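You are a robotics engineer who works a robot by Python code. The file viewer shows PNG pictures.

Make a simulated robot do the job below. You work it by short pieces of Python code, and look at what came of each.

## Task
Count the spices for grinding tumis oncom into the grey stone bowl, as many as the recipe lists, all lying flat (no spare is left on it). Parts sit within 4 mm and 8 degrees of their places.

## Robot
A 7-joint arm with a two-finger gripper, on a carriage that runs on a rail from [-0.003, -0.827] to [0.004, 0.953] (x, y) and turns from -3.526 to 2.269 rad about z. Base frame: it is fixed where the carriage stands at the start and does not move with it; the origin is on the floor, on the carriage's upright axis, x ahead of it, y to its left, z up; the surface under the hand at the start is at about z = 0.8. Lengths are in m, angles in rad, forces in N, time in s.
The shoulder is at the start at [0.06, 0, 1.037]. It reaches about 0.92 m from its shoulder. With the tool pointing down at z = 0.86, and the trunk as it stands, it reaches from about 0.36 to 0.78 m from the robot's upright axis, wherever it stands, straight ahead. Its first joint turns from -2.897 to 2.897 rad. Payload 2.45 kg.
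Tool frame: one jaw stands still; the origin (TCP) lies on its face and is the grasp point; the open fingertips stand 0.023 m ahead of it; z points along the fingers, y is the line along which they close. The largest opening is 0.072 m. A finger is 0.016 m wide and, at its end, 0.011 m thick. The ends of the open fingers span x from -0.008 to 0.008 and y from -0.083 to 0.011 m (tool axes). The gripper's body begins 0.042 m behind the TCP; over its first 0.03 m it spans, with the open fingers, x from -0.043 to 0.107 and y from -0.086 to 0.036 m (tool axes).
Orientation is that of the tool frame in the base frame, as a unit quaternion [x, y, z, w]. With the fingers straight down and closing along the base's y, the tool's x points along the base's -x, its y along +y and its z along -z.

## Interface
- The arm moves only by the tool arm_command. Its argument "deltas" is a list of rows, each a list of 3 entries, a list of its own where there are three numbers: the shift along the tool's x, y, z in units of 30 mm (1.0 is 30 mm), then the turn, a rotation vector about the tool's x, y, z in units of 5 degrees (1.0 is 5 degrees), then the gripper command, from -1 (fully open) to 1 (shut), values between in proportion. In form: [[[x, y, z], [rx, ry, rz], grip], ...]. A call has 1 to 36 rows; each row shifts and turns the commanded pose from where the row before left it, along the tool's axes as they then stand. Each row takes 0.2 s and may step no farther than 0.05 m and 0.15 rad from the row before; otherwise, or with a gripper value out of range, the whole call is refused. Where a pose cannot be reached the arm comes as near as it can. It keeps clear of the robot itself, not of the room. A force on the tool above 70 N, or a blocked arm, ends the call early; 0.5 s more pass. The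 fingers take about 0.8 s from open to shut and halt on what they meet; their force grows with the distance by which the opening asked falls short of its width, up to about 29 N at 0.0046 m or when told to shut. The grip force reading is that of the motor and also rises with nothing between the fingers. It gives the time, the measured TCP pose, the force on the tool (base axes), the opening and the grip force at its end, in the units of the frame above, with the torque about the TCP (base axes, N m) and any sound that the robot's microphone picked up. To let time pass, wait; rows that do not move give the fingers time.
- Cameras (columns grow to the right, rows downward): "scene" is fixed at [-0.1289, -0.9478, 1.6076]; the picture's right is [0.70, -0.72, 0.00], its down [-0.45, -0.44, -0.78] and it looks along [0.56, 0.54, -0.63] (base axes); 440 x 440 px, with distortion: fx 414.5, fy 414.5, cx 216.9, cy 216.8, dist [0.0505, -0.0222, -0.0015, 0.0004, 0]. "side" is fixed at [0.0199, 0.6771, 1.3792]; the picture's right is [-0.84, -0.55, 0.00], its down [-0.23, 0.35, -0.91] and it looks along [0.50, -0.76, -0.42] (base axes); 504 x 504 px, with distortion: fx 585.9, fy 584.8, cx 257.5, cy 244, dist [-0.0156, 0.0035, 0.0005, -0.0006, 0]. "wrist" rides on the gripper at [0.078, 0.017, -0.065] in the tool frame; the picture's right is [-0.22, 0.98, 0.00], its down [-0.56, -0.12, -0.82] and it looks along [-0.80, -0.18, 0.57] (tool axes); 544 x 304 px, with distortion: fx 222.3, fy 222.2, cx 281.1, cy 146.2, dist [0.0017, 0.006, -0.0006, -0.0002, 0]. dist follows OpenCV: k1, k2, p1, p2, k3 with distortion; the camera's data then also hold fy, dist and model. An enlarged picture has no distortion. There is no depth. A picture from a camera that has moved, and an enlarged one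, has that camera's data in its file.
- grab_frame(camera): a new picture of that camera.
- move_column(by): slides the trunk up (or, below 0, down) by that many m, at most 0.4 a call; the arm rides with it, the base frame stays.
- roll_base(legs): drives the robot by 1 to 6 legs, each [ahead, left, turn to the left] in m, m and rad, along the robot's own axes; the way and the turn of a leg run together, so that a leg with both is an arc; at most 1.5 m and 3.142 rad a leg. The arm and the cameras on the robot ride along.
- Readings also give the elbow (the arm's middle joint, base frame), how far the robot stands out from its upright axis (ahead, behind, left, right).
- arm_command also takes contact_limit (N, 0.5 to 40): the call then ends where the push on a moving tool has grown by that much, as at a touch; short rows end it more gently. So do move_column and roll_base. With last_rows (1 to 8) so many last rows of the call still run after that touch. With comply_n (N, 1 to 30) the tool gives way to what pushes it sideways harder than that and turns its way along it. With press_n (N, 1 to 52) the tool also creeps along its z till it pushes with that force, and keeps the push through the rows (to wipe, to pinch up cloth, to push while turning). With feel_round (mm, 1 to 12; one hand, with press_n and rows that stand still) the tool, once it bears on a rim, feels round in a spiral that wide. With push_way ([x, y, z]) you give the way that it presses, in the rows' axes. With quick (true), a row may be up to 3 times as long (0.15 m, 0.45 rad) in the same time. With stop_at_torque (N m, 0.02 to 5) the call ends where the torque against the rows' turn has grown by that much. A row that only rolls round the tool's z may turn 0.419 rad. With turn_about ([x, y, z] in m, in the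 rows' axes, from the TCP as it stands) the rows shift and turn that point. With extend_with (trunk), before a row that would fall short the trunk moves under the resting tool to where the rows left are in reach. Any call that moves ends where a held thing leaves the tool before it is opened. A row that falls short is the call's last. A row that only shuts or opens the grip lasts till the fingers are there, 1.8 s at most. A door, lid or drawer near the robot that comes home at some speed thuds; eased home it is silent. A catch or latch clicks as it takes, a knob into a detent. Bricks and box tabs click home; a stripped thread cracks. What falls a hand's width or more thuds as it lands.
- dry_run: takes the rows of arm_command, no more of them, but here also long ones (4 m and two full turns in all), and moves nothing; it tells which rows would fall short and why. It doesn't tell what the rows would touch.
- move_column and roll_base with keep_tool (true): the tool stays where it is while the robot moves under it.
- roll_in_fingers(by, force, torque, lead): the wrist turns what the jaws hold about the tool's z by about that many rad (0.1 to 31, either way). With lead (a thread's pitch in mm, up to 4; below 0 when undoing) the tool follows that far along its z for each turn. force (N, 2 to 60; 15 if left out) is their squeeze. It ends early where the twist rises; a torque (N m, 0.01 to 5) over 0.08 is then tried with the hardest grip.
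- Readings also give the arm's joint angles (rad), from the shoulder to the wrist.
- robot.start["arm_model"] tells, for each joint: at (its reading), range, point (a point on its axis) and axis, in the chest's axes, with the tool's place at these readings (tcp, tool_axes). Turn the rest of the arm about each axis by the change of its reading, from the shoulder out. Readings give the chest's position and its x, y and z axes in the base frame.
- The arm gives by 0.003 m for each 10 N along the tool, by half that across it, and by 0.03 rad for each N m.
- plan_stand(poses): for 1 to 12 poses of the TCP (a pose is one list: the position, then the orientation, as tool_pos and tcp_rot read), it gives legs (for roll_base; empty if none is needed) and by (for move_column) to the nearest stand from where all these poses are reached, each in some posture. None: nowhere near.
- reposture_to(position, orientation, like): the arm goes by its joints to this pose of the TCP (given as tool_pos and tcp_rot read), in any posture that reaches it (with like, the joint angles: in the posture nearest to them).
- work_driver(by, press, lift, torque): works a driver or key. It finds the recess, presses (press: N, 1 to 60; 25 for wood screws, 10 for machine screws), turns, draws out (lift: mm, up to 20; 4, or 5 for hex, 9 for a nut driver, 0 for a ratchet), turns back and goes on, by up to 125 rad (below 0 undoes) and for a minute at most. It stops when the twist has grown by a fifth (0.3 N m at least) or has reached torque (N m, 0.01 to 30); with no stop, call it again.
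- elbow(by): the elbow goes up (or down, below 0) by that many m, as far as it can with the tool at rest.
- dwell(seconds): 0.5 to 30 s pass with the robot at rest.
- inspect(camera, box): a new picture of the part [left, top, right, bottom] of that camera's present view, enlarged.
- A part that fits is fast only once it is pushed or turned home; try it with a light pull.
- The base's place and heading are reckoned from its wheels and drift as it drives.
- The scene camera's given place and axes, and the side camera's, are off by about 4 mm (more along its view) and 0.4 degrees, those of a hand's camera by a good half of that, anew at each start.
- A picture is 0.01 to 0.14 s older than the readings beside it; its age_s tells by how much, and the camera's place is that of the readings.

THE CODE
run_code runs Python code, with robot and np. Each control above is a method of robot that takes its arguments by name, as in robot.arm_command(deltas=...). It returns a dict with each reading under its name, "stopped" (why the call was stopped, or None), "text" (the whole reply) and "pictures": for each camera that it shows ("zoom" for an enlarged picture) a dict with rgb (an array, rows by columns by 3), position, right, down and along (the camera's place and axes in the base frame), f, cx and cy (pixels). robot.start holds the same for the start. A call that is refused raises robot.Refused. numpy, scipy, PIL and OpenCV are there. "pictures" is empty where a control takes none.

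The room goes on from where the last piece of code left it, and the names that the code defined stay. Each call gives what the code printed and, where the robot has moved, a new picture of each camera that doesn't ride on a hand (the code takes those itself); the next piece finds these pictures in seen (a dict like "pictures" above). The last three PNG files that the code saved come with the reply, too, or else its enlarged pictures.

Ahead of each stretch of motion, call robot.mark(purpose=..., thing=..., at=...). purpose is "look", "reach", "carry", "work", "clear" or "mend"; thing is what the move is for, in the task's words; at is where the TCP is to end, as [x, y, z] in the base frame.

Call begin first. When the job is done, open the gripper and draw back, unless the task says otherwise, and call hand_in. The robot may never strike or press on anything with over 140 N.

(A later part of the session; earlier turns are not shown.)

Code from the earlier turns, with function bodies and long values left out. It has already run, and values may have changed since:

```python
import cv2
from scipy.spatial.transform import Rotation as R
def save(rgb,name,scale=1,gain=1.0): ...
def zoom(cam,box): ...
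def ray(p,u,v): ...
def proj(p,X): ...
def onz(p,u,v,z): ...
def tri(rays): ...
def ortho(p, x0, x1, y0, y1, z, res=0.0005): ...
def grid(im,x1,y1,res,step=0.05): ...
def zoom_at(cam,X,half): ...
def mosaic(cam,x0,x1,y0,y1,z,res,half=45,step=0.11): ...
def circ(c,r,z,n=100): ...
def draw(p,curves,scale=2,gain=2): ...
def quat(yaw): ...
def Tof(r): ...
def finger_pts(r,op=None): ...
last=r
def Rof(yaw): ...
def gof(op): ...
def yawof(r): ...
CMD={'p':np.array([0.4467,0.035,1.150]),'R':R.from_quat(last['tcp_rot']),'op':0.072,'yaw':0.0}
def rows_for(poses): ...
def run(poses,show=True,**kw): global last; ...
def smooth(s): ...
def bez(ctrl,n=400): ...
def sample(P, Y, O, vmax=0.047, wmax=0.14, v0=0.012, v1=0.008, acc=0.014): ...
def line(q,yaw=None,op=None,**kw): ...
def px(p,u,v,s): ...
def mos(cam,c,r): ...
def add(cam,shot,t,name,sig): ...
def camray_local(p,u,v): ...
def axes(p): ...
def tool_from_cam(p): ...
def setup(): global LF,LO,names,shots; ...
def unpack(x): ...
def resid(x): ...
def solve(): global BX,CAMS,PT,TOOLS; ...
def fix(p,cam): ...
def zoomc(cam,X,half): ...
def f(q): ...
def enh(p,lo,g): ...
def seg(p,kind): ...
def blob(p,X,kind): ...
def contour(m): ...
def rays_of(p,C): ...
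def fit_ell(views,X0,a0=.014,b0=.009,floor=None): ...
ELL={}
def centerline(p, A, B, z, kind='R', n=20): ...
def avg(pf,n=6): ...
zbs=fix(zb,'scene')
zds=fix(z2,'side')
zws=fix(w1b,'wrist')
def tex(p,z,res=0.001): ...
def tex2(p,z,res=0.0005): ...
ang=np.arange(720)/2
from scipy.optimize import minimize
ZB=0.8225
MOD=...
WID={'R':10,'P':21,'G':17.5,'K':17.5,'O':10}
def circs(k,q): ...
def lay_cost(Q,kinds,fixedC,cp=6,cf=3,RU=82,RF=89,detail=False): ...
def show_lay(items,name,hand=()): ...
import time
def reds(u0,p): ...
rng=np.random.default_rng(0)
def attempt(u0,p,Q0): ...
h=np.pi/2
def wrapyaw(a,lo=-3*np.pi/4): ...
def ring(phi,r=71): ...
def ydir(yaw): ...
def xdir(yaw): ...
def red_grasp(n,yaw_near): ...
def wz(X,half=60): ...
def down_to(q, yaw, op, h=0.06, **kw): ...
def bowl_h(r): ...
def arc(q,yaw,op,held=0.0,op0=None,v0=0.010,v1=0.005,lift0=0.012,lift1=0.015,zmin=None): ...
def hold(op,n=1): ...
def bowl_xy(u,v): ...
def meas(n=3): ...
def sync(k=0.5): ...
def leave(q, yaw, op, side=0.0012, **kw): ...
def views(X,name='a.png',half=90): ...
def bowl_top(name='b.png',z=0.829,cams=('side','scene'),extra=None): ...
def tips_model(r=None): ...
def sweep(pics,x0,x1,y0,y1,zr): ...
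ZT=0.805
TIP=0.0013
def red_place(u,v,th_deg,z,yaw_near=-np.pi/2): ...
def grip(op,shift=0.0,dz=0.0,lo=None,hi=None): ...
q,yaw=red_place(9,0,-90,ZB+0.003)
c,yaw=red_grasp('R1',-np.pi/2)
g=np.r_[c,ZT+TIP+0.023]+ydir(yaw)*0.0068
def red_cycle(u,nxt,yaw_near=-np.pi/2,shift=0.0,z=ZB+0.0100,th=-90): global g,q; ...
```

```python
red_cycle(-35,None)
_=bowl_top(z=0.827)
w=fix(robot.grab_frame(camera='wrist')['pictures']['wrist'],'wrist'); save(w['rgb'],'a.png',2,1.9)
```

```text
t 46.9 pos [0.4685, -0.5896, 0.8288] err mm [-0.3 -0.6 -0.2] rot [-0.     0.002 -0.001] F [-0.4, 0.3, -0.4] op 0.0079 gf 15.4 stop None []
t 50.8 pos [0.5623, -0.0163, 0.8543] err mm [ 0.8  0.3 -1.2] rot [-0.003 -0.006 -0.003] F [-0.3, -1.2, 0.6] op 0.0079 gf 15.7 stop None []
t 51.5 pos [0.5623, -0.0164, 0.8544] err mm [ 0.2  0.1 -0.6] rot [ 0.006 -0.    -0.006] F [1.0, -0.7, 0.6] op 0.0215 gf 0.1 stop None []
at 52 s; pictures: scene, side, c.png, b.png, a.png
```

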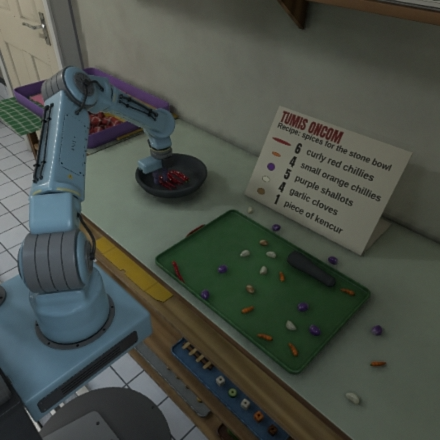

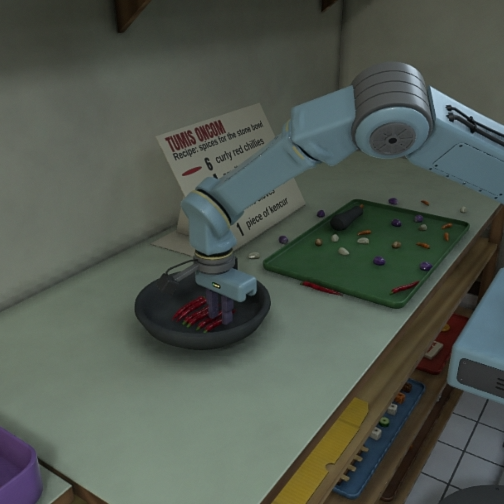

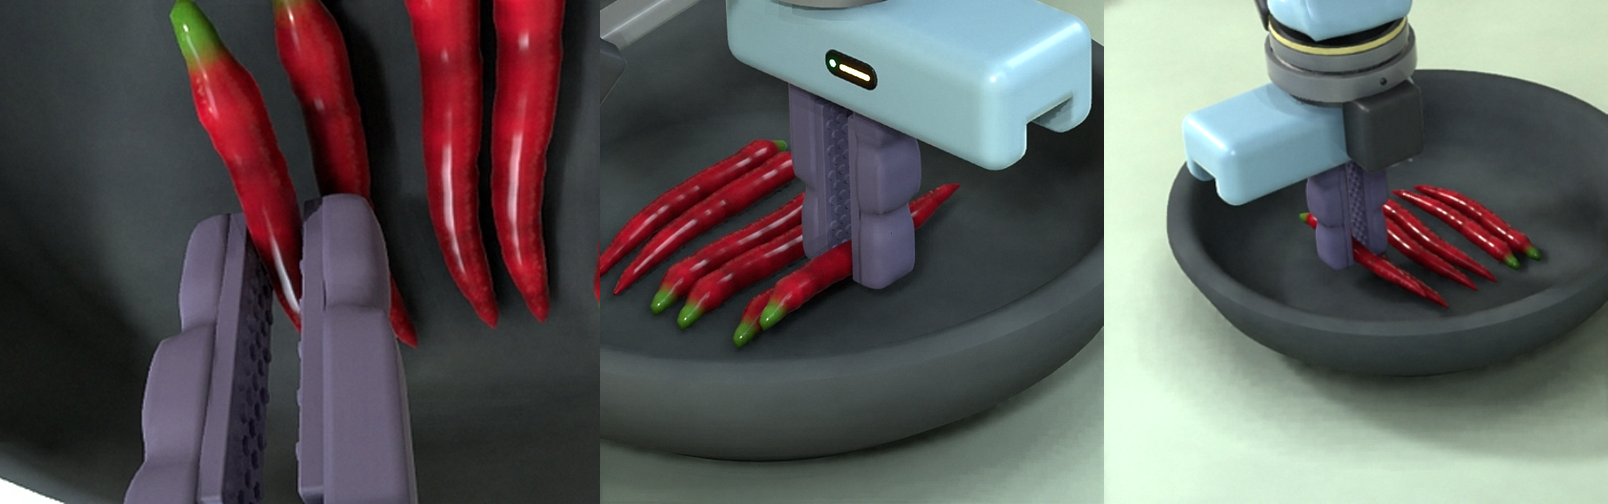

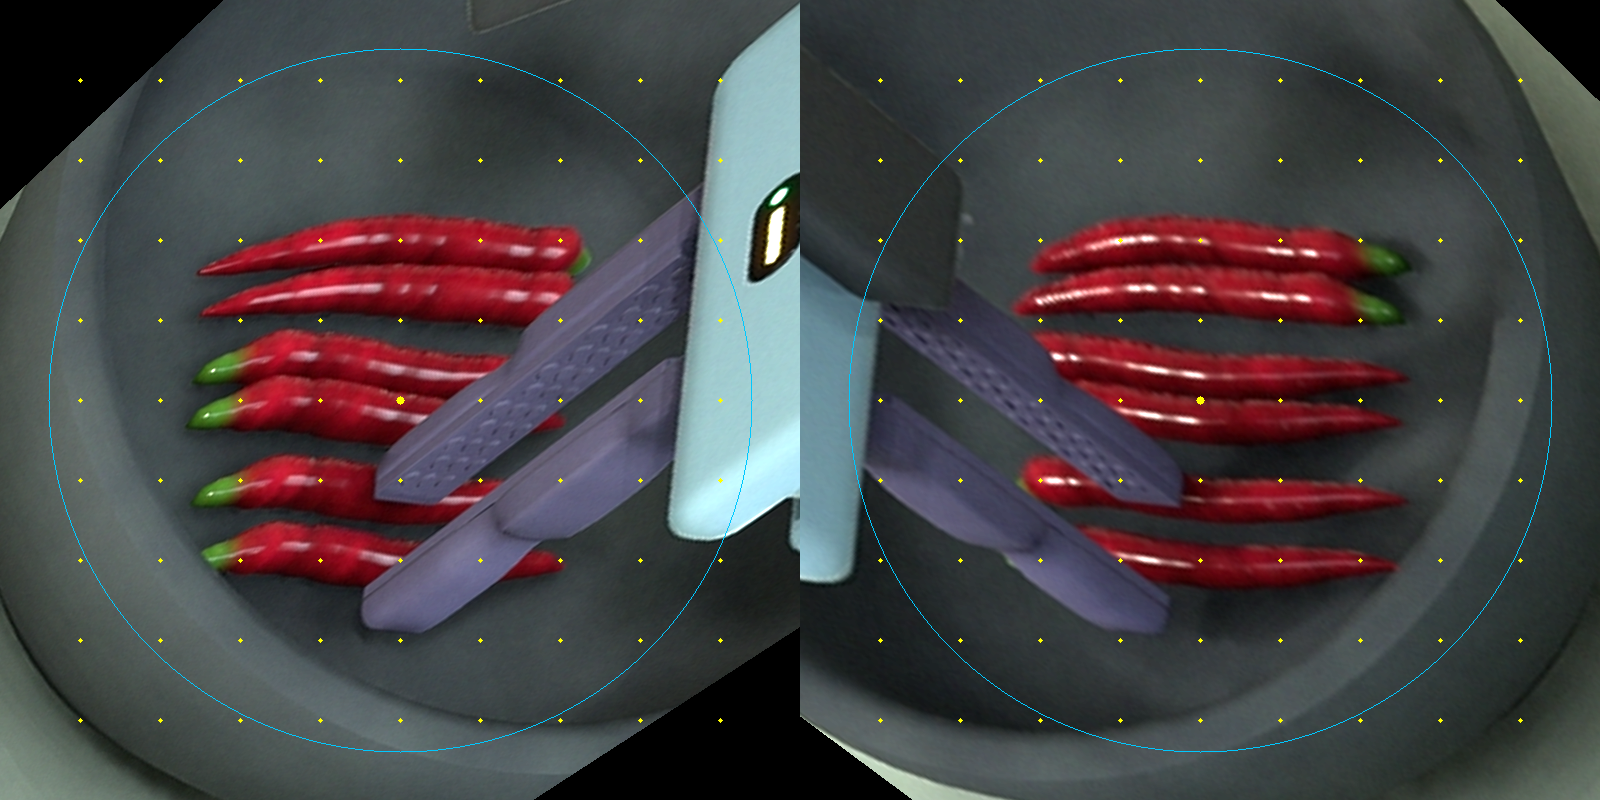

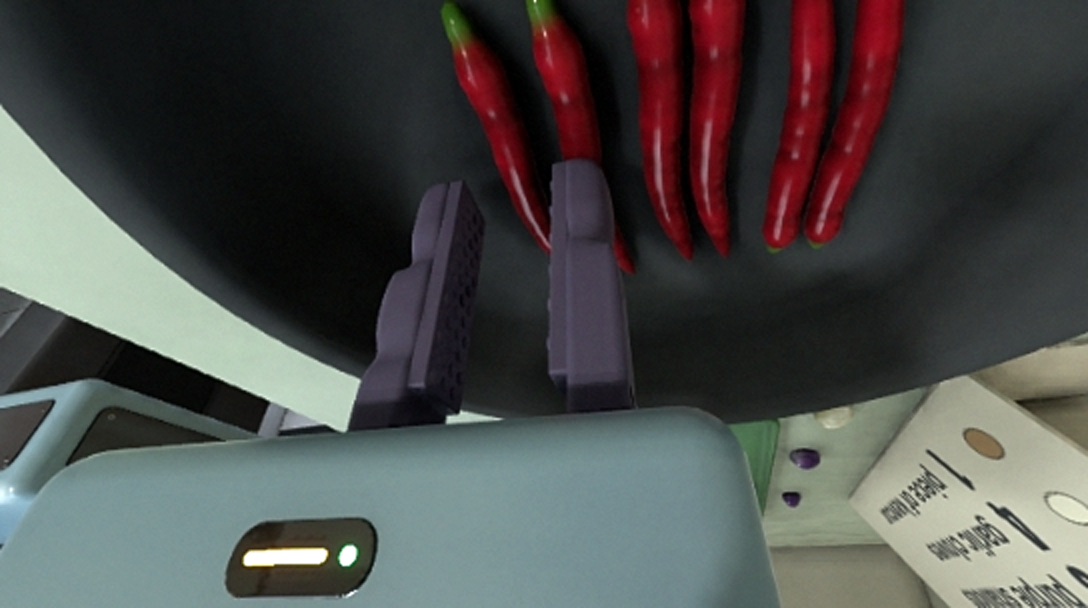

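```python
PLACED=[('R',np.array([36.5,-1.5,h])),('R',np.array([25,-0.5,h])),('R',np.array([8.5,0.5,-h])),('R',np.array([-2.5,2,-h])),('R',np.array([-22,0.5,-h])),('R',np.array([-38.5,1.5,-h]))]
MOD['O']=np.array([[-14.5,0,5],[-7,0,5.5],[0,0,5.5],[7,0,5.5],[14.5,0,5]])
def make_cost(kinds,placed,cp=5,cf=2.5,RU=83,RF=89):
    F=np.vstack([circs(k,q) for k,q in placed]); n=len(kinds)
    M=np.vstack([MOD[k] for k in kinds]); own=np.concatenate([[i]*len(MOD[k]) for i,k in enumerate(kinds)])
    allown=np.r_[np.full(len(F),-1),own]; rad=np.r_[F[:,2],M[:,2]]
    m1=(allown[None,:]<own[:,None]); m2=(allown[None,:]<np.arange(n)[:,None]); W=np.array([WID[k] for k in kinds])/2
    def cost(Q,detail=False):
        B=len(Q); c,s=np.cos(Q[...,2]),np.sin(Q[...,2])
        X=Q[:,own,0]+c[:,own]*M[:,0]-s[:,own]*M[:,1]; Y=Q[:,own,1]+s[:,own]*M[:,0]+c[:,own]*M[:,1]
        AX=np.hstack([np.tile(F[:,0],(B,1)),X]); AY=np.hstack([np.tile(F[:,1],(B,1)),Y])
        d=np.sqrt((X[:,:,None]-AX[:,None])**2+(Y[:,:,None]-AY[:,None])**2)-M[None,:,2,None]-rad; d=np.where(m1,d,99)
        dx=AX[:,None]-Q[:,:,0,None]; dy=AY[:,None]-Q[:,:,1,None]; lx=c[...,None]*dx+s[...,None]*dy; ly=-s[...,None]*dx+c[...,None]*dy
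        ex=np.abs(lx)-8; ey=np.abs(ly+1.75)-(W[None,:,None]+12.75)
        df=np.sqrt(np.maximum(ex,0)**2+np.maximum(ey,0)**2)+np.minimum(np.maximum(ex,ey),0)-rad; df=np.where(m2,df,99)
        rw=np.hypot(X,Y)+M[:,2]
        fx=np.array([7,-7,7,-7]); fy=np.stack([W+10.5,W+10.5,-W-14,-W-14],1)
        rf=np.hypot(Q[...,0,None]+c[...,None]*fx-s[...,None]*fy,Q[...,1,None]+s[...,None]*fx+c[...,None]*fy)
        if detail: return np.array([[d[0][own==i].min(),df[0,i].min(),rw[0][own==i].max(),rf[0,i].max()] for i in range(n)])
        return .5*(np.maximum(cp-d,0)**2).sum((1,2))+(np.maximum(cf-df,0)**2).sum((1,2))*1.5+(np.maximum(rw-RU,0)**2).sum(1)+(np.maximum(rf-RF,0)**2).sum((1,2))
    return cost
def optimise(cost,Q0,it=80):
    sc=np.array([1,1,1/15]); n=Q0.size; E=np.vstack([np.zeros(n),np.eye(n)*1e-3])
    def fg(x):
        v=cost((x+E).reshape(n+1,-1,3)*sc); return v[0],(v[1:]-v[0])/1e-3
    s=minimize(fg,(Q0/sc).ravel(),jac=True,method='L-BFGS-B',options=dict(maxiter=it)); return s.fun,s.x.reshape(-1,3)*sc
kinds=list('OOOOPPPPPGGGGK'); cost=make_cost(kinds,PLACED)
def rnd_init():
    off=rng.uniform(0,360); ang=(off+np.arange(14)*360/14)
    # oranges take slots near the two wide sides
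    side=np.argsort(np.abs(np.sin(np.radians(ang)))+rng.normal(0,.15,14)); o=list(side[:4]); rest=[i for i in range(14) if i not in o]
    mode=rng.integers(3)
    if mode==0: rng.shuffle(rest)
    elif mode==1: k=rng.integers(10); rest=rest[k:]+rest[:k]
    else: rest=rest[::2]+rest[1::2]
    Q=[]; tw=rng.choice([0,.6,-.6,1.0,-1.0])
    for i in o+rest:
        a=np.radians(ang[i]); Q.append([68*np.cos(a),68*np.sin(a),wrapyaw(a+tw+rng.normal(0,.25),np.radians(-150+rng.uniform(0,35)))])
    return np.array(Q)
t0=time.time(); sols=[]
while time.time()-t0<50: sols.append(optimise(cost,rnd_init(),40))
sols.sort(key=lambda s:s[0]); print(len(sols),[round(s[0]) for s in sols[:10]])
f_,Q=optimise(cost,sols[0][1],200); print(f_); print(cost(Q[None],True).round(1).T); print(np.c_[Q[:,:2],np.degrees(Q[:,2])].round(0).T)
show_lay(PLACED+list(zip(kinds,Q)),'a.png')
```

```text
95 [47, 49, 53, 56, 56, 60, 62, 70, 70, 74]
44.94527897527745
[[ 3.7  4.   4.9  4.9  3.8  3.3  7.8  4.   4.5  4.2  4.3  3.9  3.3  4.3]
 [ 3.3  7.4  1.8  2.3  2.5  2.3  8.7  1.4  4.1  2.   1.8  2.   2.   2.3]
 [83.5 83.4 84.4 83.3 83.7 84.5 83.7 86.4 83.4 84.7 80.6 83.8 85.4 76.3]
 [82.5 83.2 81.9 82.7 81.4 85.  89.  86.6 80.5 81.3 89.8 89.2 85.9 89.3]]
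[[ -65.   64.  -66.   64.   25.   54.    4.  -57.  -30.   56.   31.  -30.  -57.   -2.]
 [  17.  -16.  -11.   14.  -65.   45.   70.   45.  -63.  -43.   62.   64.  -44.  -66.]
 [  26.   20.   43.   45.  -67. -126. -118.  -47. -115.  -42.  -55.  -94. -129.  -30.]]
at 52 s; pictures: a.png
```

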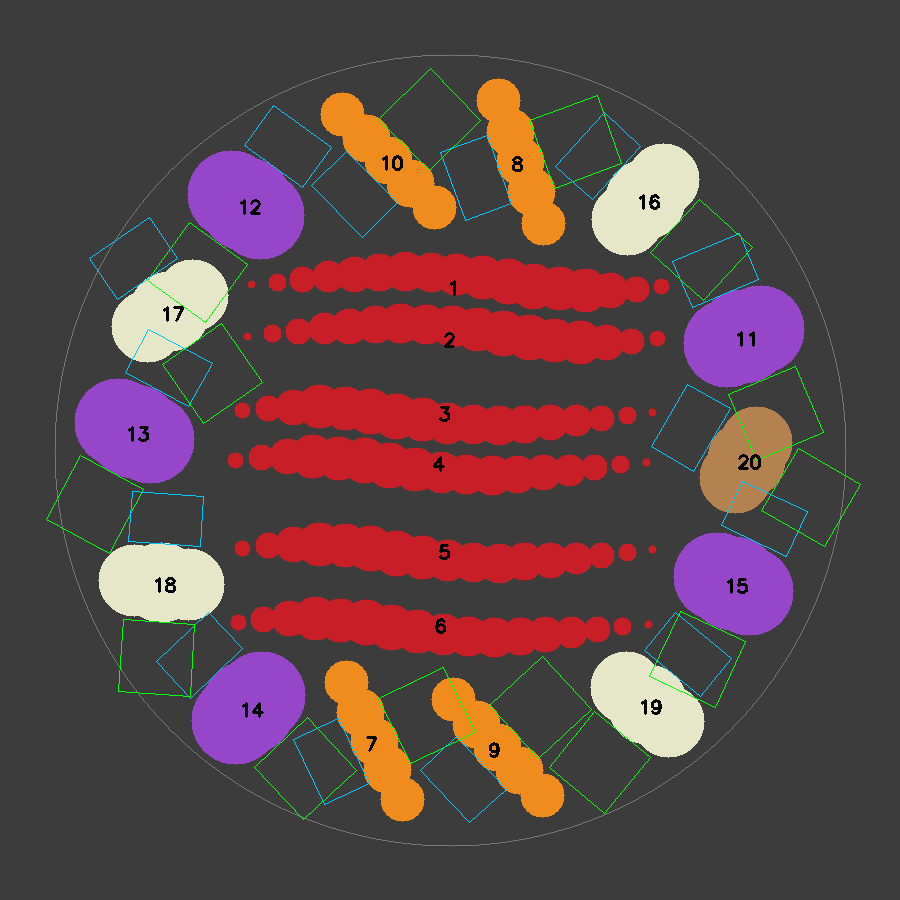

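```python
wA=fix(zoom('wrist',[0,0,272,152]),'wrist'); wB=fix(zoom('wrist',[272,0,544,152]),'wrist'); wC=fix(zoom('wrist',[290,70,500,190]),'wrist')
def nccprof(pa,pb,a0,a1):
    zz=np.arange(0.818,0.846,0.001); T=[(tex2(pa,z),tex2(pb,z)) for z in zz]; m=(ang>a0)&(ang<a1); o=[]
    for r0 in range(66,100,3):
        sl=slice(2*r0-3,2*r0+3); c=[np.corrcoef(t[0][m,sl].ravel(),t[1][m,sl].ravel())[0,1] for t in T]; k=int(np.nanargmax(c)); o.append('%d:%.3f(%.2f)'%(r0,zz[k],c[k]))
    print(' '.join(o))
nccprof(wC,zds,305,345); nccprof(wC,zws,305,345); nccprof(wB,zds,265,305); nccprof(wB,zbs,250,290); nccprof(wA,zws,50,110)
best=(f_,Q); t0=time.time(); pool=[optimise(cost,s[1],100) for s in sols[:5]]+[best]
while time.time()-t0<70:
    i=rng.integers(len(pool)); Qn=pool[i][1].copy(); m=rng.integers(3)
    if m==0: a,b_=rng.choice(np.arange(4,14),2,replace=False); Qn[[a,b_]]=Qn[[b_,a]]
    elif m==1: a=rng.integers(14); Qn[a,2]=wrapyaw(Qn[a,2]+rng.normal(0,1),np.radians(rng.uniform(-160,-120)))
    else: a,b_=rng.choice(4,2,replace=False); Qn[[a,b_]]=Qn[[b_,a]]; Qn[a,2]+=rng.normal(0,.5)
    c_=optimise(cost,Qn,35)
    if c_[0]<pool[i][0] and c_[1][:,2].min()>np.radians(-165) and c_[1][:,2].max()<np.radians(70): pool[i]=c_
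pool.sort(key=lambda s:s[0]); print([round(p[0]) for p in pool]); f_,Q=optimise(cost,pool[0][1],200)
print(f_); print(cost(Q[None],True).round(1).T); print(np.c_[Q[:,:2],np.degrees(Q[:,2])].round(0).T)
show_lay(PLACED+list(zip(kinds,Q)),'a.png')
```

```text
66:0.821(0.67) 69:0.820(0.72) 72:0.818(0.76) 75:0.818(0.44) 78:0.818(0.04) 81:0.833(0.01) 84:0.831(0.01) 87:0.831(0.06) 90:0.830(0.10) 93:0.828(0.13) 96:0.826(0.14) 99:0.821(0.12)
66:0.822(0.78) 69:0.820(0.71) 72:0.818(0.56) 75:0.839(0.40) 78:0.818(0.15) 81:0.818(0.37) 84:0.818(0.38) 87:0.818(0.46) 90:0.825(0.55) 93:0.821(0.60) 96:0.818(0.52) 99:0.818(0.20)
66:0.828(0.38) 69:0.827(0.42) 72:0.825(0.37) 75:0.846(0.56) 78:0.843(0.51) 81:0.841(0.48) 84:0.839(0.45) 87:0.837(0.42) 90:0.835(0.38) 93:0.833(0.35) 96:0.831(0.33) 99:0.829(0.29)
66:0.819(0.30) 69:0.845(0.37) 72:0.843(0.63) 75:0.825(0.74) 78:0.821(0.41) 81:0.838(0.13) 84:0.818(0.00) 87:0.828(0.13) 90:0.846(0.11) 93:0.842(0.22) 96:0.829(0.20) 99:0.834(-0.12)
66:0.844(0.60) 69:0.830(0.43) 72:0.829(0.31) 75:0.818(0.23) 78:0.823(0.39) 81:0.826(0.35) 84:0.831(0.47) 87:0.839(0.50) 90:0.829(0.07) 93:0.818(0.09) 96:0.846(0.25) 99:0.840(0.27)
[39, 40, 41, 45, 52, 53]
38.80131020955674
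[[ 4.2  4.4  6.9  4.9  4.2  3.3  4.1  5.   7.7  4.4  3.7  3.8  2.8  5. ]
 [ 3.3  7.2  2.2  1.9  2.2  2.2  2.5  8.   8.7  1.9  1.5  2.1  2.1  2.3]
 [83.5 83.3 83.4 84.3 84.4 84.4 83.7 83.  83.6 80.6 86.5 83.9 84.8 75.9]
 [82.9 83.3 81.9 82.  81.5 84.5 81.5 88.7 89.  89.8 85.3 88.7 89.2 88.4]]
[[ -65.   64.   65.  -66.   56.   55.   24.  -31.    4.   31.  -57.  -30.  -58.   -4.]
 [  17.  -14.   13.  -11.  -43.   45.  -65.  -62.   70.   62.   45.   64.  -41.  -65.]
 [  27.   22. -131.   44.  -41. -127.  -67.  -91. -119.  -55.  -46.  -92.   10.  -35.]]
at 52 s; pictures: a.png
```

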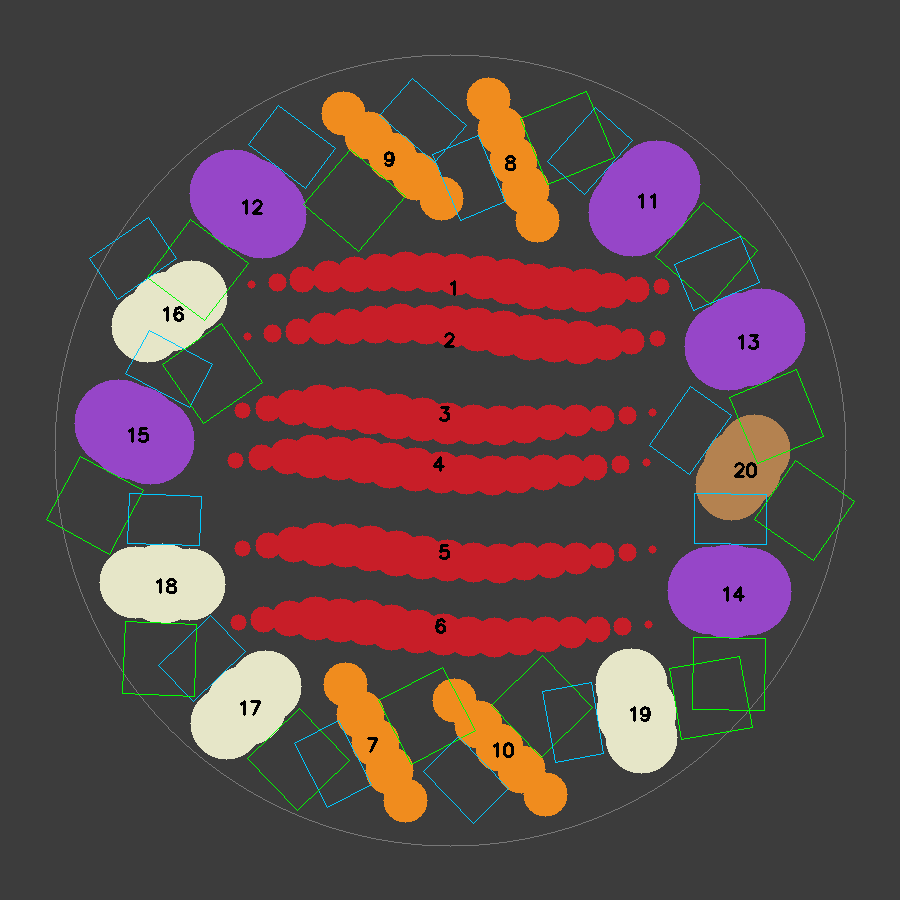

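```python
def footprint(n,z,kind=None,X=None,extra=()):
    X=PT[n] if X is None else X; kind=kind or n[0]; ms_=[];ims=[]
    for p in [zoomc('scene',X,37),zoomc('side',X,42)]+list(extra):
        m=blob(p,X,kind); q=dict(p); q['rgb']=np.dstack([m.astype(np.uint8)*255]*3)
        ms_.append(ortho(q,X[0]-.03,X[0]+.03,X[1]-.03,X[1]+.03,z,0.0002)[0][:300,:300,0]>127); ims.append(ortho(p,X[0]-.03,X[0]+.03,X[1]-.03,X[1]+.03,z,0.0002)[0][:300,:300])
    m=np.all(ms_,0); ii,jj=np.nonzero(m); P=np.c_[X[0]+.03-ii*0.0002,X[1]+.03-jj*0.0002]
    c=P.mean(0); ev,V=np.linalg.eigh(np.cov((P-c).T)); e=V[:,1]; th=(np.arctan2(e[1],e[0])+h)%np.pi-h; e=np.array([np.cos(th),np.sin(th)]); nn=np.array([-e[1],e[0]])
    a=(P-c)@e; b=(P-c)@nn; mid=np.abs(a)<0.008
    im=np.clip((ims[0]*0.5+ims[1]*0.5)*1.7,0,255).astype(np.uint8); C=contour(m).astype(int); im[C[:,1],C[:,0]]=(255,255,0); im=im.copy(); cv2.putText(im,n,(3,15),0,.6,(255,255,255),1)
    return dict(c=c,th=th,a=(a.min(),a.max()),b=(b[mid].min(),b[mid].max()),P=P,im=im)
FP={}
for n,z in dict(O1=.809,O2=.809,O3=.809,O4=.809,P1=.810,P2=.810,P3=.810,P4=.810,P5=.805,P6=.805,P7=.805,G1=.8095,G2=.8095,G3=.8095,G4=.8095,K1=.811,K2=.811,G6=.8045).items():
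    f=FP[n]=footprint(n,z); print(n,f['c'].round(4),'dir',np.degrees(f['th']).round(0),'len',(np.array(f['a'])*1e3).round(1),'wid',(np.array(f['b'])*1e3).round(1), np.degrees(ELL[n][6]).round(0) if n in ELL else '')
T_=[FP[n]['im'] for n in FP]; save(np.vstack([np.hstack(T_[i:i+6]) for i in range(0,18,6)]),'a.png')
```

```text
O1 [ 0.5155 -0.5487] dir 46.0 len [-14.9  17.8] wid [-5.3  5.4] 49.0
O2 [ 0.372  -0.5562] dir -18.0 len [-14.8  16.5] wid [-6.1  6.4] -16.0
O3 [ 0.3428 -0.635 ] dir -69.0 len [-18.5  16.4] wid [-5.3  5.2] 23.0
O4 [ 0.3614 -0.6998] dir 66.0 len [-14.6  18.8] wid [-5.8  5.6] 66.0
P1 [ 0.4249 -0.4214] dir 14.0 len [-14.2  12.9] wid [-12.5  12.4] -10.0
P2 [ 0.3314 -0.4519] dir 54.0 len [-15.3  15.7] wid [-10.6  11. ] 
P3 [ 0.4718 -0.6456] dir -15.0 len [-14.8  14.7] wid [-11.8  12.4] -21.0
P4 [ 0.4352 -0.7043] dir -90.0 len [-14.2  14. ] wid [-11.7  10.5] 85.0
P5 [ 0.5408 -0.8019] dir -2.0 len [-14.9  15.1] wid [-11.5  10.7] -3.0
P6 [ 0.6648 -0.6071] dir -70.0 len [-13.9  13.3] wid [-11.5  10.1] -8.0
P7 [ 0.6634 -0.4128] dir -51.0 len [-13.  14.] wid [-11.7  11.2] -43.0
G1 [ 0.5122 -0.4239] dir -25.0 len [-14.7  14. ] wid [-10.2  12.4] -20.0
G2 [ 0.56   -0.4776] dir -73.0 len [-14.   14.4] wid [-9.   9.2] -73.0
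G3 [ 0.4978 -0.5016] dir 31.0 len [-13.2  15.2] wid [-9.6  8.8] 27.0
G4 [ 0.4076 -0.6572] dir 82.0 len [-14.7  14.1] wid [-8.7 10.7] 79.0
K1 [ 0.5802 -0.4338] dir -70.0 len [-12.9  13.4] wid [-9.2  8.7] -69.0
K2 [ 0.4239 -0.5194] dir 75.0 len [-13.5  14.3] wid [-9.9  9.7] 76.0
G6 [ 0.6737 -0.3022] dir -79.0 len [-34.9  35. ] wid [-31.1  31.4]
at 52 s; pictures: a.png
```

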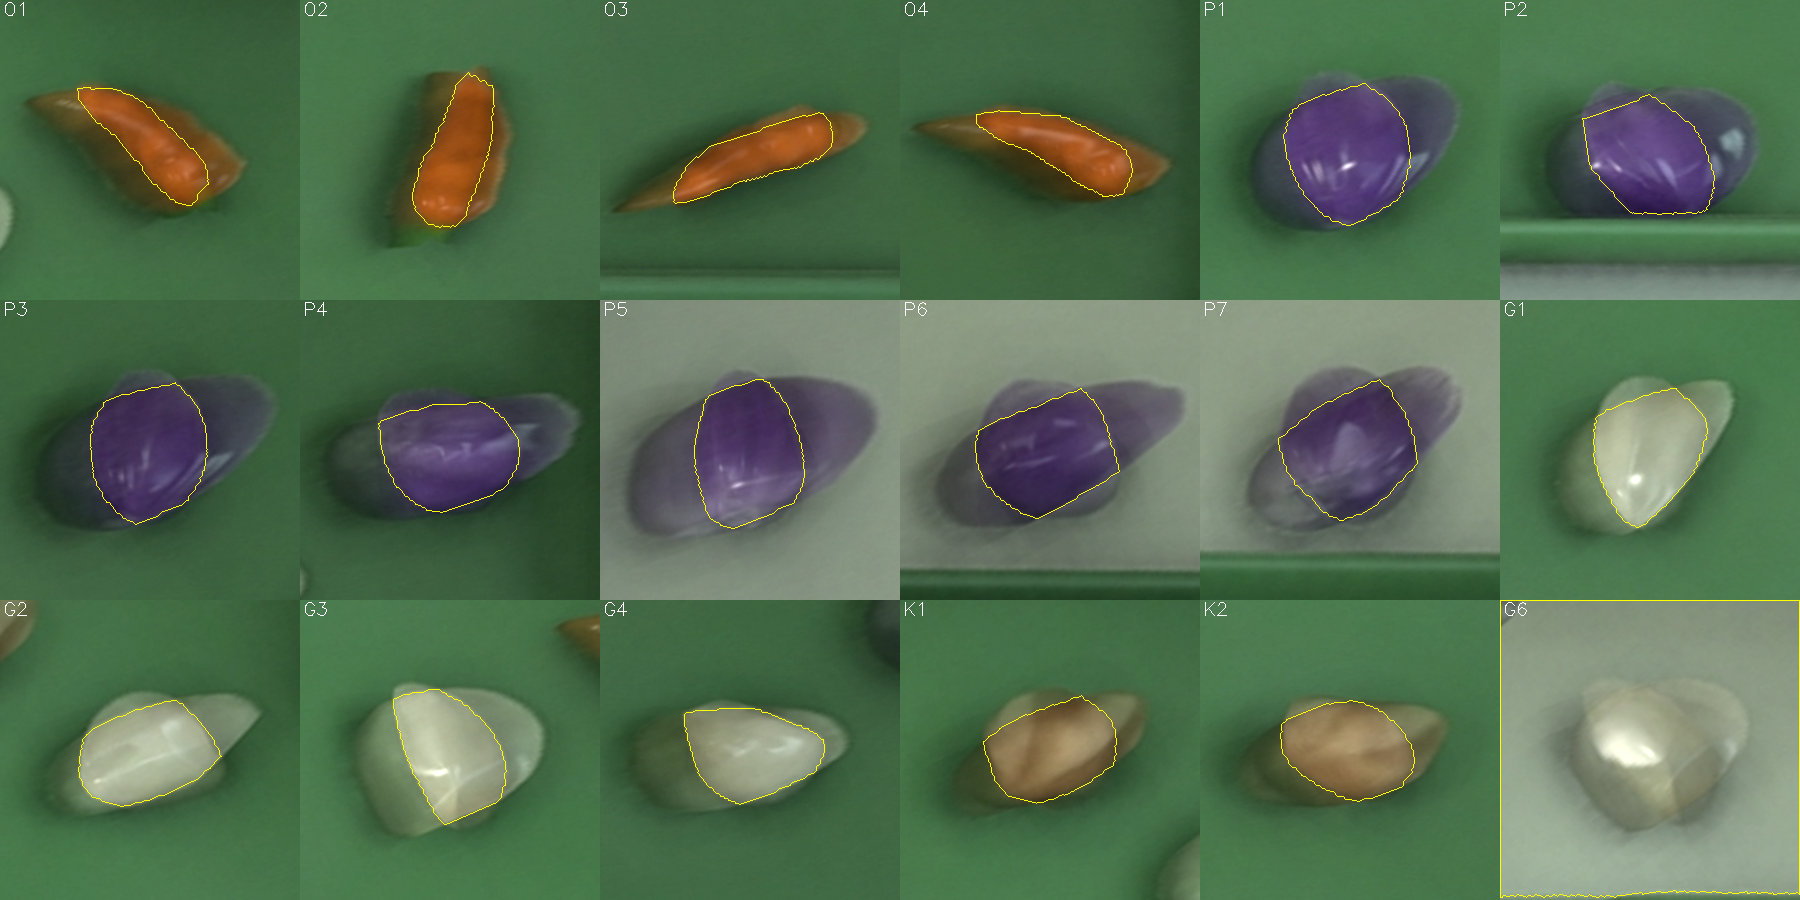

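```python
LAY=Q.copy()
p=zoomc('scene',PT['O5'],37); m=blob(p,PT['O5'],'O'); ii,jj=np.nonzero(m); P=np.array([onz(p,j,i,0.809)[:2] for i,j in zip(ii[::3],jj[::3])]); c=P.mean(0); e=np.linalg.eigh(np.cov((P-c).T))[1][:,1]
FP['O5']=dict(c=c,th=(np.arctan2(e[1],e[0])+h)%np.pi-h); print(FP['O5'],np.degrees(FP['O5']['th']))
NAME={'O':'small orange chilli','P':'purple shallot','G':'garlic clove','K':'piece of kencur','R':'curly red chilli'}
PW={'O':0.010,'P':0.021,'G':0.0175,'K':0.0175}; PTIP={'O':0.0013,'P':0.002,'G':0.0016,'K':0.002}
def near(th,yn): return (th-yn+h)%np.pi-h+yn
def fetch(n,yaw_near,c=None,th=None,z0=None,gap=0.0022,side=0.0007,extra=0.010):
    global g,CUR
    k=n[0]; c=FP[n]['c'] if c is None else c; th=FP[n]['th'] if th is None else th; yaw=near(th,np.radians(yaw_near)); z0=z0 or ZT
    g=np.r_[c,z0+PTIP[k]+0.023]+ydir(yaw)*(PW[k]/2+gap); CUR=n
    ps=leave(g,yaw,PW[k]+extra,side=side,v1=0.004)
    t=robot.dry_run(deltas=rows_for(ps))['text']; assert 'every row is in reach' in t,t
    robot.mark(purpose='reach',thing=NAME[k],at=list(map(float,g)))
    print(n,g.round(4),np.degrees(yaw).round(0),len(ps)); r=run(ps); sync()
    _=views(g-[0,0,.02]-ydir(yaw)*0.006,half=70); _=bowl_top(z=0.827)
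fetch('O2',-18,side=0.0)
```

```text
{'c': array([ 0.59250553, -0.69659704]), 'th': np.float64(-1.2961109224143694)} -74.26168563515147
O2 [ 0.3742 -0.5494  0.8293] -18.0 17
t 55.3 pos [0.3731, -0.5482, 0.8288] err mm [-1.1  1.2 -0.5] rot [ 0.005  0.003 -0.006] F [-0.2, 0.1, 0.1] op 0.0199 gf 0.1 stop None []
at 55 s; pictures: scene, side, a.png, b.png
```

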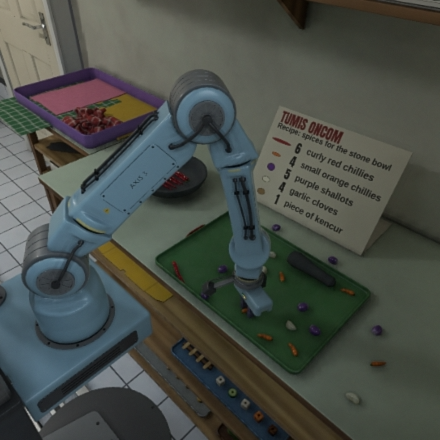

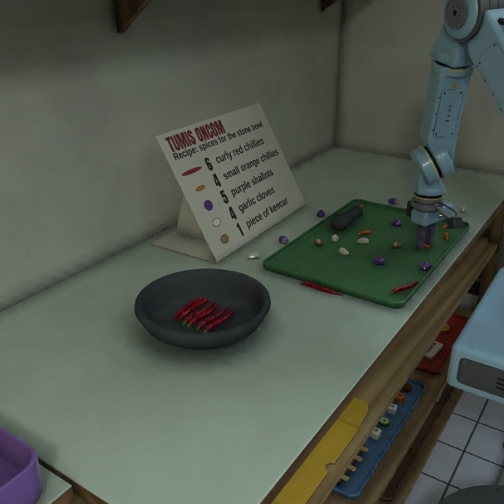

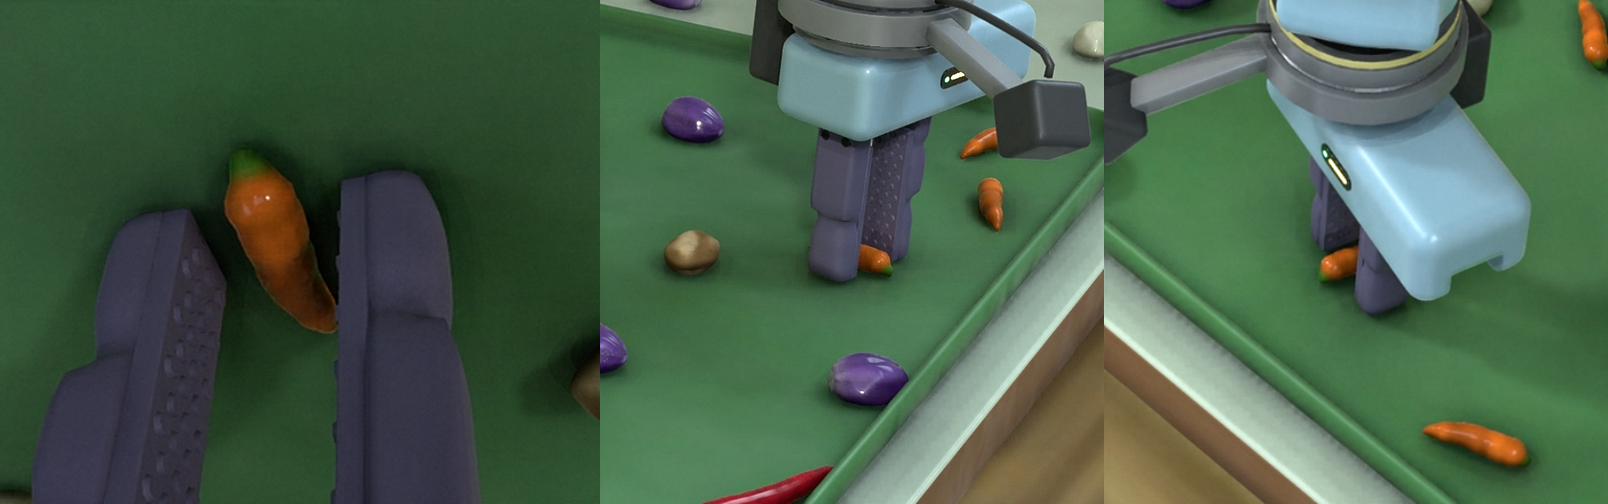

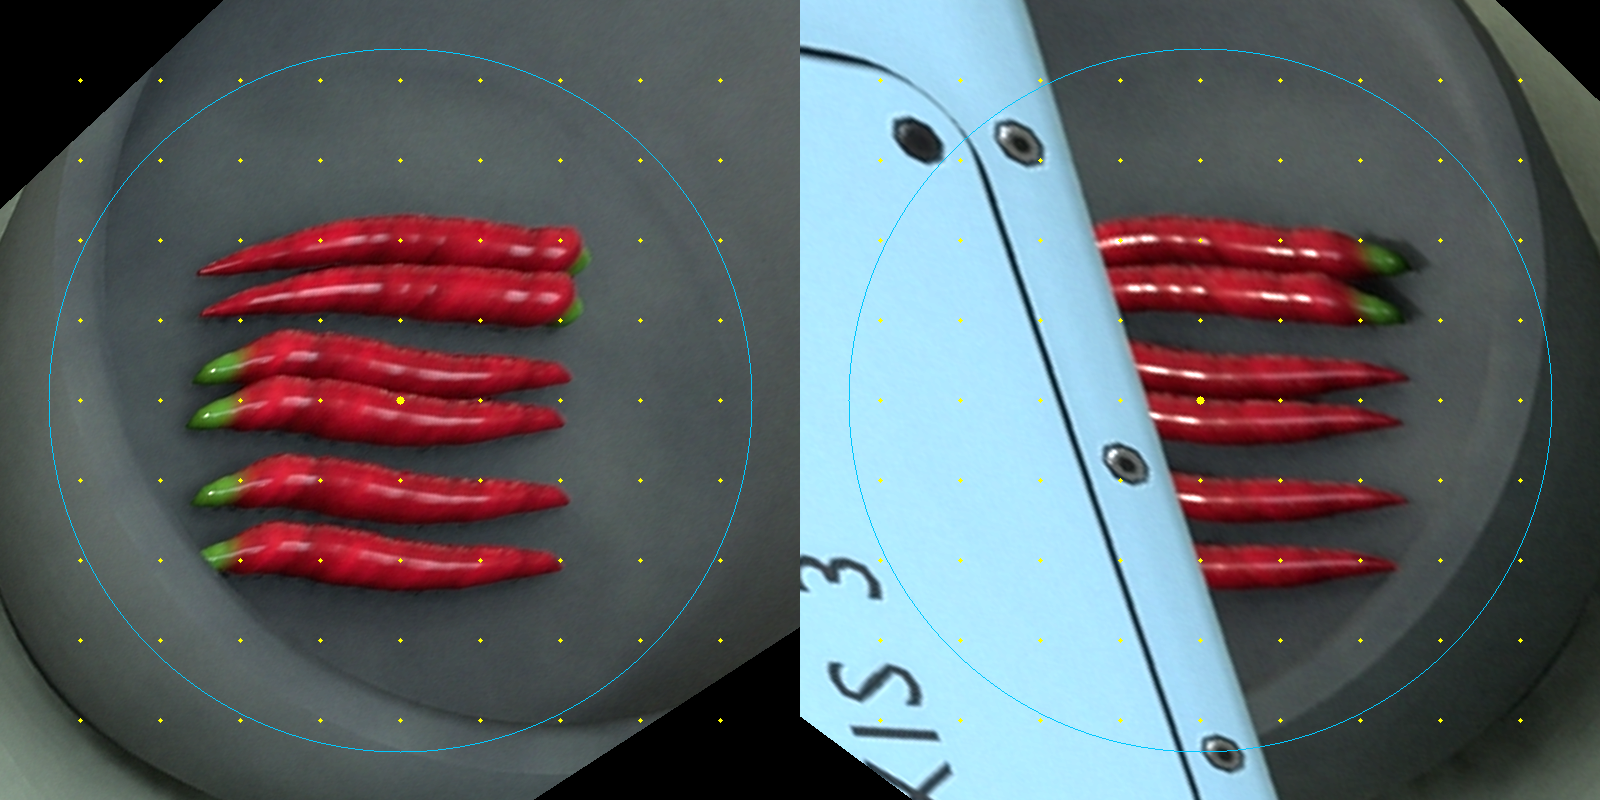

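```python
def hand_top(name=None,zt=0.0195):
    # hand camera picture laid flat in the tool frame at the height of the piece's middle; up = toward the camera (+x tool), right = +y tool
    p=zoom('wrist',[170,20,350,170]); p=fix(p,'wrist'); t,Rt=tool_from_cam(robot.grab_frame(camera='wrist')['pictures']['wrist'])
    xs=np.arange(0.03,-0.03,-0.00012); ys=np.arange(-0.045,0.02,0.00012); XX,YY=np.meshgrid(xs,ys,indexing='ij')
    uv=proj(p,t+Rt.apply(np.c_[XX.ravel(),YY.ravel(),np.full(XX.size,zt)])).astype(np.float32)
    im=cv2.remap(p['rgb'],uv[:,0].reshape(XX.shape),uv[:,1].reshape(XX.shape),cv2.INTER_CUBIC); im=np.clip(im*1.8,0,255).astype(np.uint8)
    for x in range(-30,31,5):
        for y in range(-45,21,5): cv2.circle(im,(int((y+45)/.12),int((30-x)/.12)),3 if (x==0 and y==0) else 1,(255,255,0),-1)
    if name: save(im,name)
    return im
def carry(slot,dz=0.0,off=(0,0)):
    global q
    k=CUR[0]; yaw=slot[2]; w=last['opening']+0.0015
    q=np.r_[bowl_xy(slot[0],slot[1]),ZB+PTIP[k]+0.0005+0.023]+ydir(yaw)*(w/2)-xdir(yaw)*off[0]-ydir(yaw)*off[1]
    ps=arc(q+[0,0,dz],yaw,CMD['op'],held=0.02,v1=0.004,lift1=max(0.015-dz,0.004))
    t=robot.dry_run(deltas=rows_for(ps))['text']; assert 'every row is in reach' in t,t
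    robot.mark(purpose='carry',thing=NAME[k],at=list(map(float,q)))
    r=run(ps); print(sync())
    _=views(q+[0,0,dz-.02]-ydir(yaw)*0.006,'c.png',half=85)
robot.mark(purpose='reach',thing=NAME['O'],at=list(map(float,CMD['p'])))
A=hand_top(); grip(0.0068,-0.0018); sync(0.3); B=hand_top(); save(np.hstack([A,B]),'a.png')
carry(LAY[1])
```

```text
t 55.8 pos [0.3747, -0.5508, 0.8294] err mm [ 1.3 -0.2  0.6] rot [0.003 0.004 0.005] F [1.2, 0.0, -0.2] op 0.0086 gf 7.0 stop None []
t 59.7 pos [0.6541, -0.03, 0.8456] err mm [-2.2  0.3 -1.7] rot [-0.003 -0.005 -0.002] F [-0.1, 0.0, 0.1] op 0.0086 gf 20.0 stop None []
(array([-0.00223568, -0.0001018 , -0.0014977 ]), array([-0.00321861, -0.00537366, -0.00028961]))
at 60 s; pictures: scene, side, a.png, c.png
```

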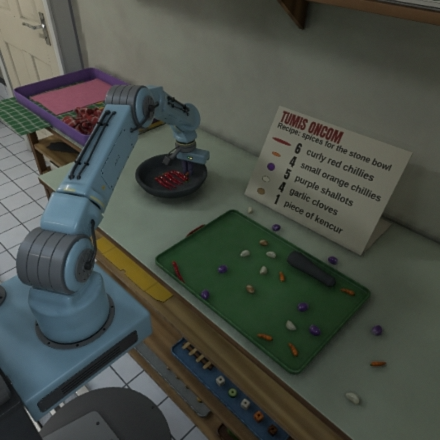

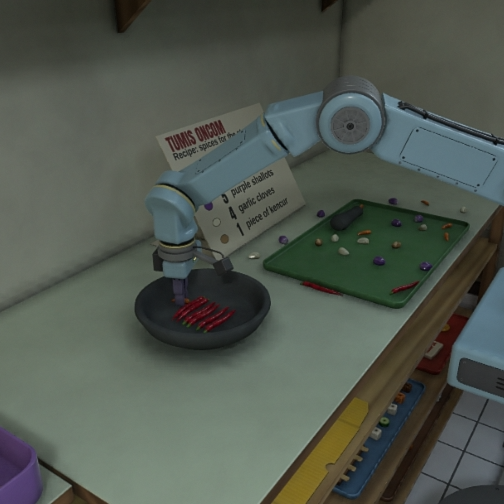

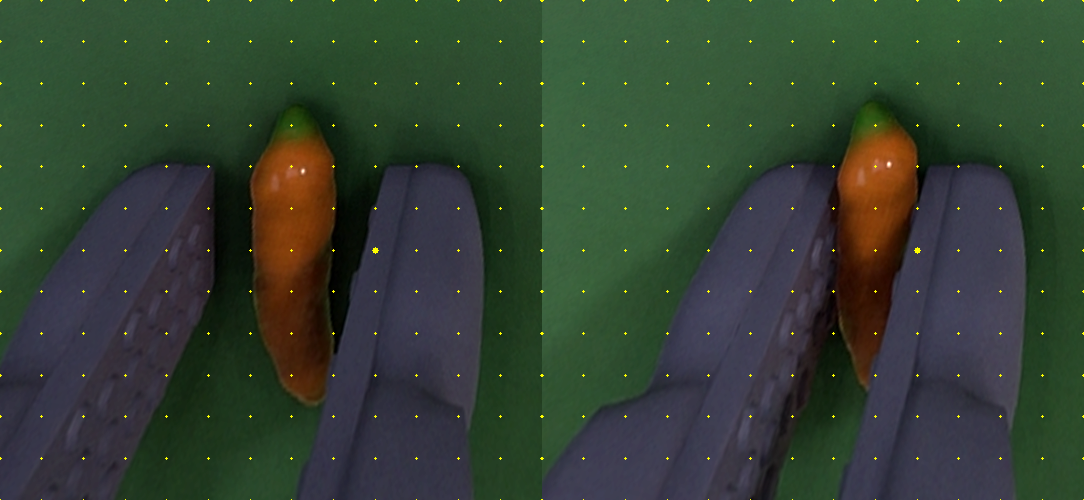

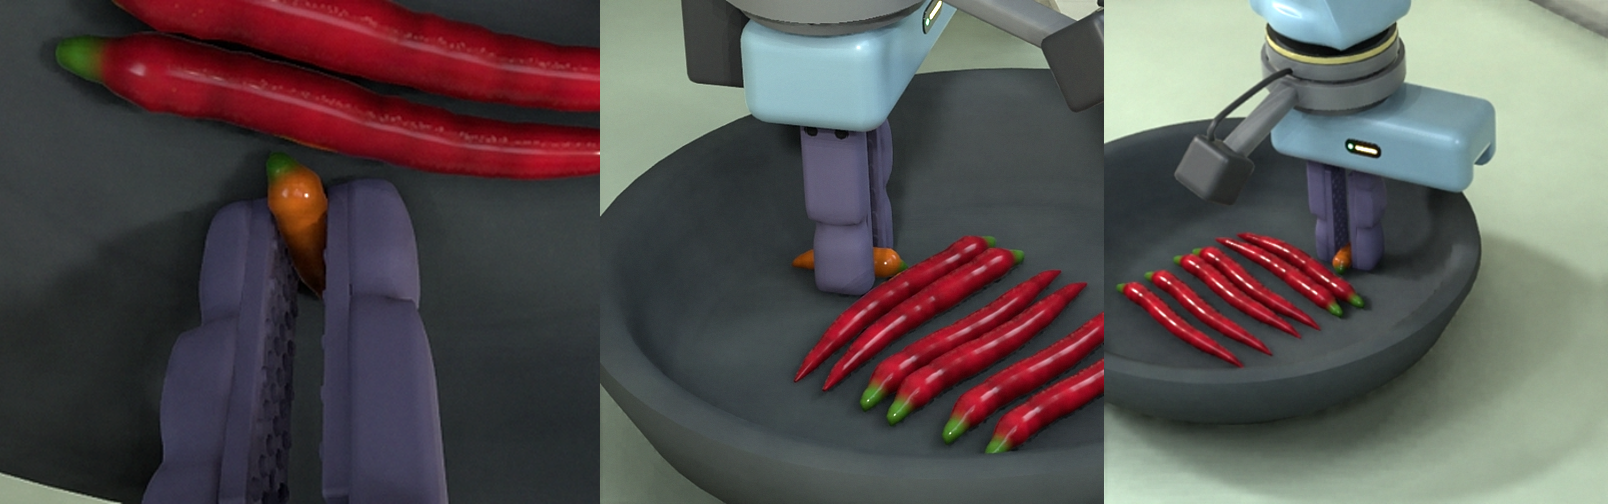

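```python
KP=np.diag([1e-3**2]*3+[0.003**2]*3); KLAST=CMD['p'].copy()
def skew(v): return np.array([[0,-v[2],v[1]],[v[2],0,-v[0]],[-v[1],v[0],0]])
def sync(k=None):
    # filter the offset between the pose that I reckon and the one measured
    global KP,KLAST
    p=robot.grab_frame(camera='wrist')['pictures']['wrist']; t,Rt=tool_from_cam(p)
    e=(t+np.array(last['tool_pos']))/2-CMD['p']; er=(Rt*CMD['R'].inv()).as_rotvec()
    d=CMD['p']-KLAST; F=np.eye(6); F[:3,3:]=-skew(d); mv=np.linalg.norm(d)>0.02
    KP=F@KP@F.T+np.diag([(4e-4 if mv else 1e-4)**2]*3+[(6e-4 if mv else 3e-4)**2]*3)
    Rm=np.diag([(7e-4 if mv else 1.2e-3)**2]*3+[0.004**2]*3); K=KP@np.linalg.inv(KP+Rm); x=K@np.r_[e,er]; KP=(np.eye(6)-K)@KP
    CMD['p']=CMD['p']+x[:3]; CMD['R']=R.from_rotvec(x[3:])*CMD['R']; KLAST=CMD['p'].copy()
    return (e*1e3).round(1),(x*1e3).round(1)
def release(extra=0.0045):
    k=CUR[0]; robot.mark(purpose='clear',thing=NAME[k],at=list(map(float,CMD['p'])))
    r=run(hold(max(last['opening']+0.0015+extra,CMD['op']+0.006)))
    return r
release(); A=hand_top('c.png')
fetch('O1',46)
```

```text
t 60.2 pos [0.6541, -0.0297, 0.8455] err mm [-1.1  0.6 -1.1] rot [ 0.    -0.002 -0.004] F [-0.4, 0.6, -0.6] op 0.0142 gf 0.0 stop None []
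O1 [ 0.5103 -0.5437  0.8293] 46.0 17
t 64.1 pos [0.5116, -0.5434, 0.8298] err mm [1.3 0.3 0.5] rot [-0.001  0.006  0.001] F [1.2, -0.1, -0.6] op 0.0195 gf 0.0 stop None []
at 64 s; pictures: scene, side, c.png, a.png, b.png
```

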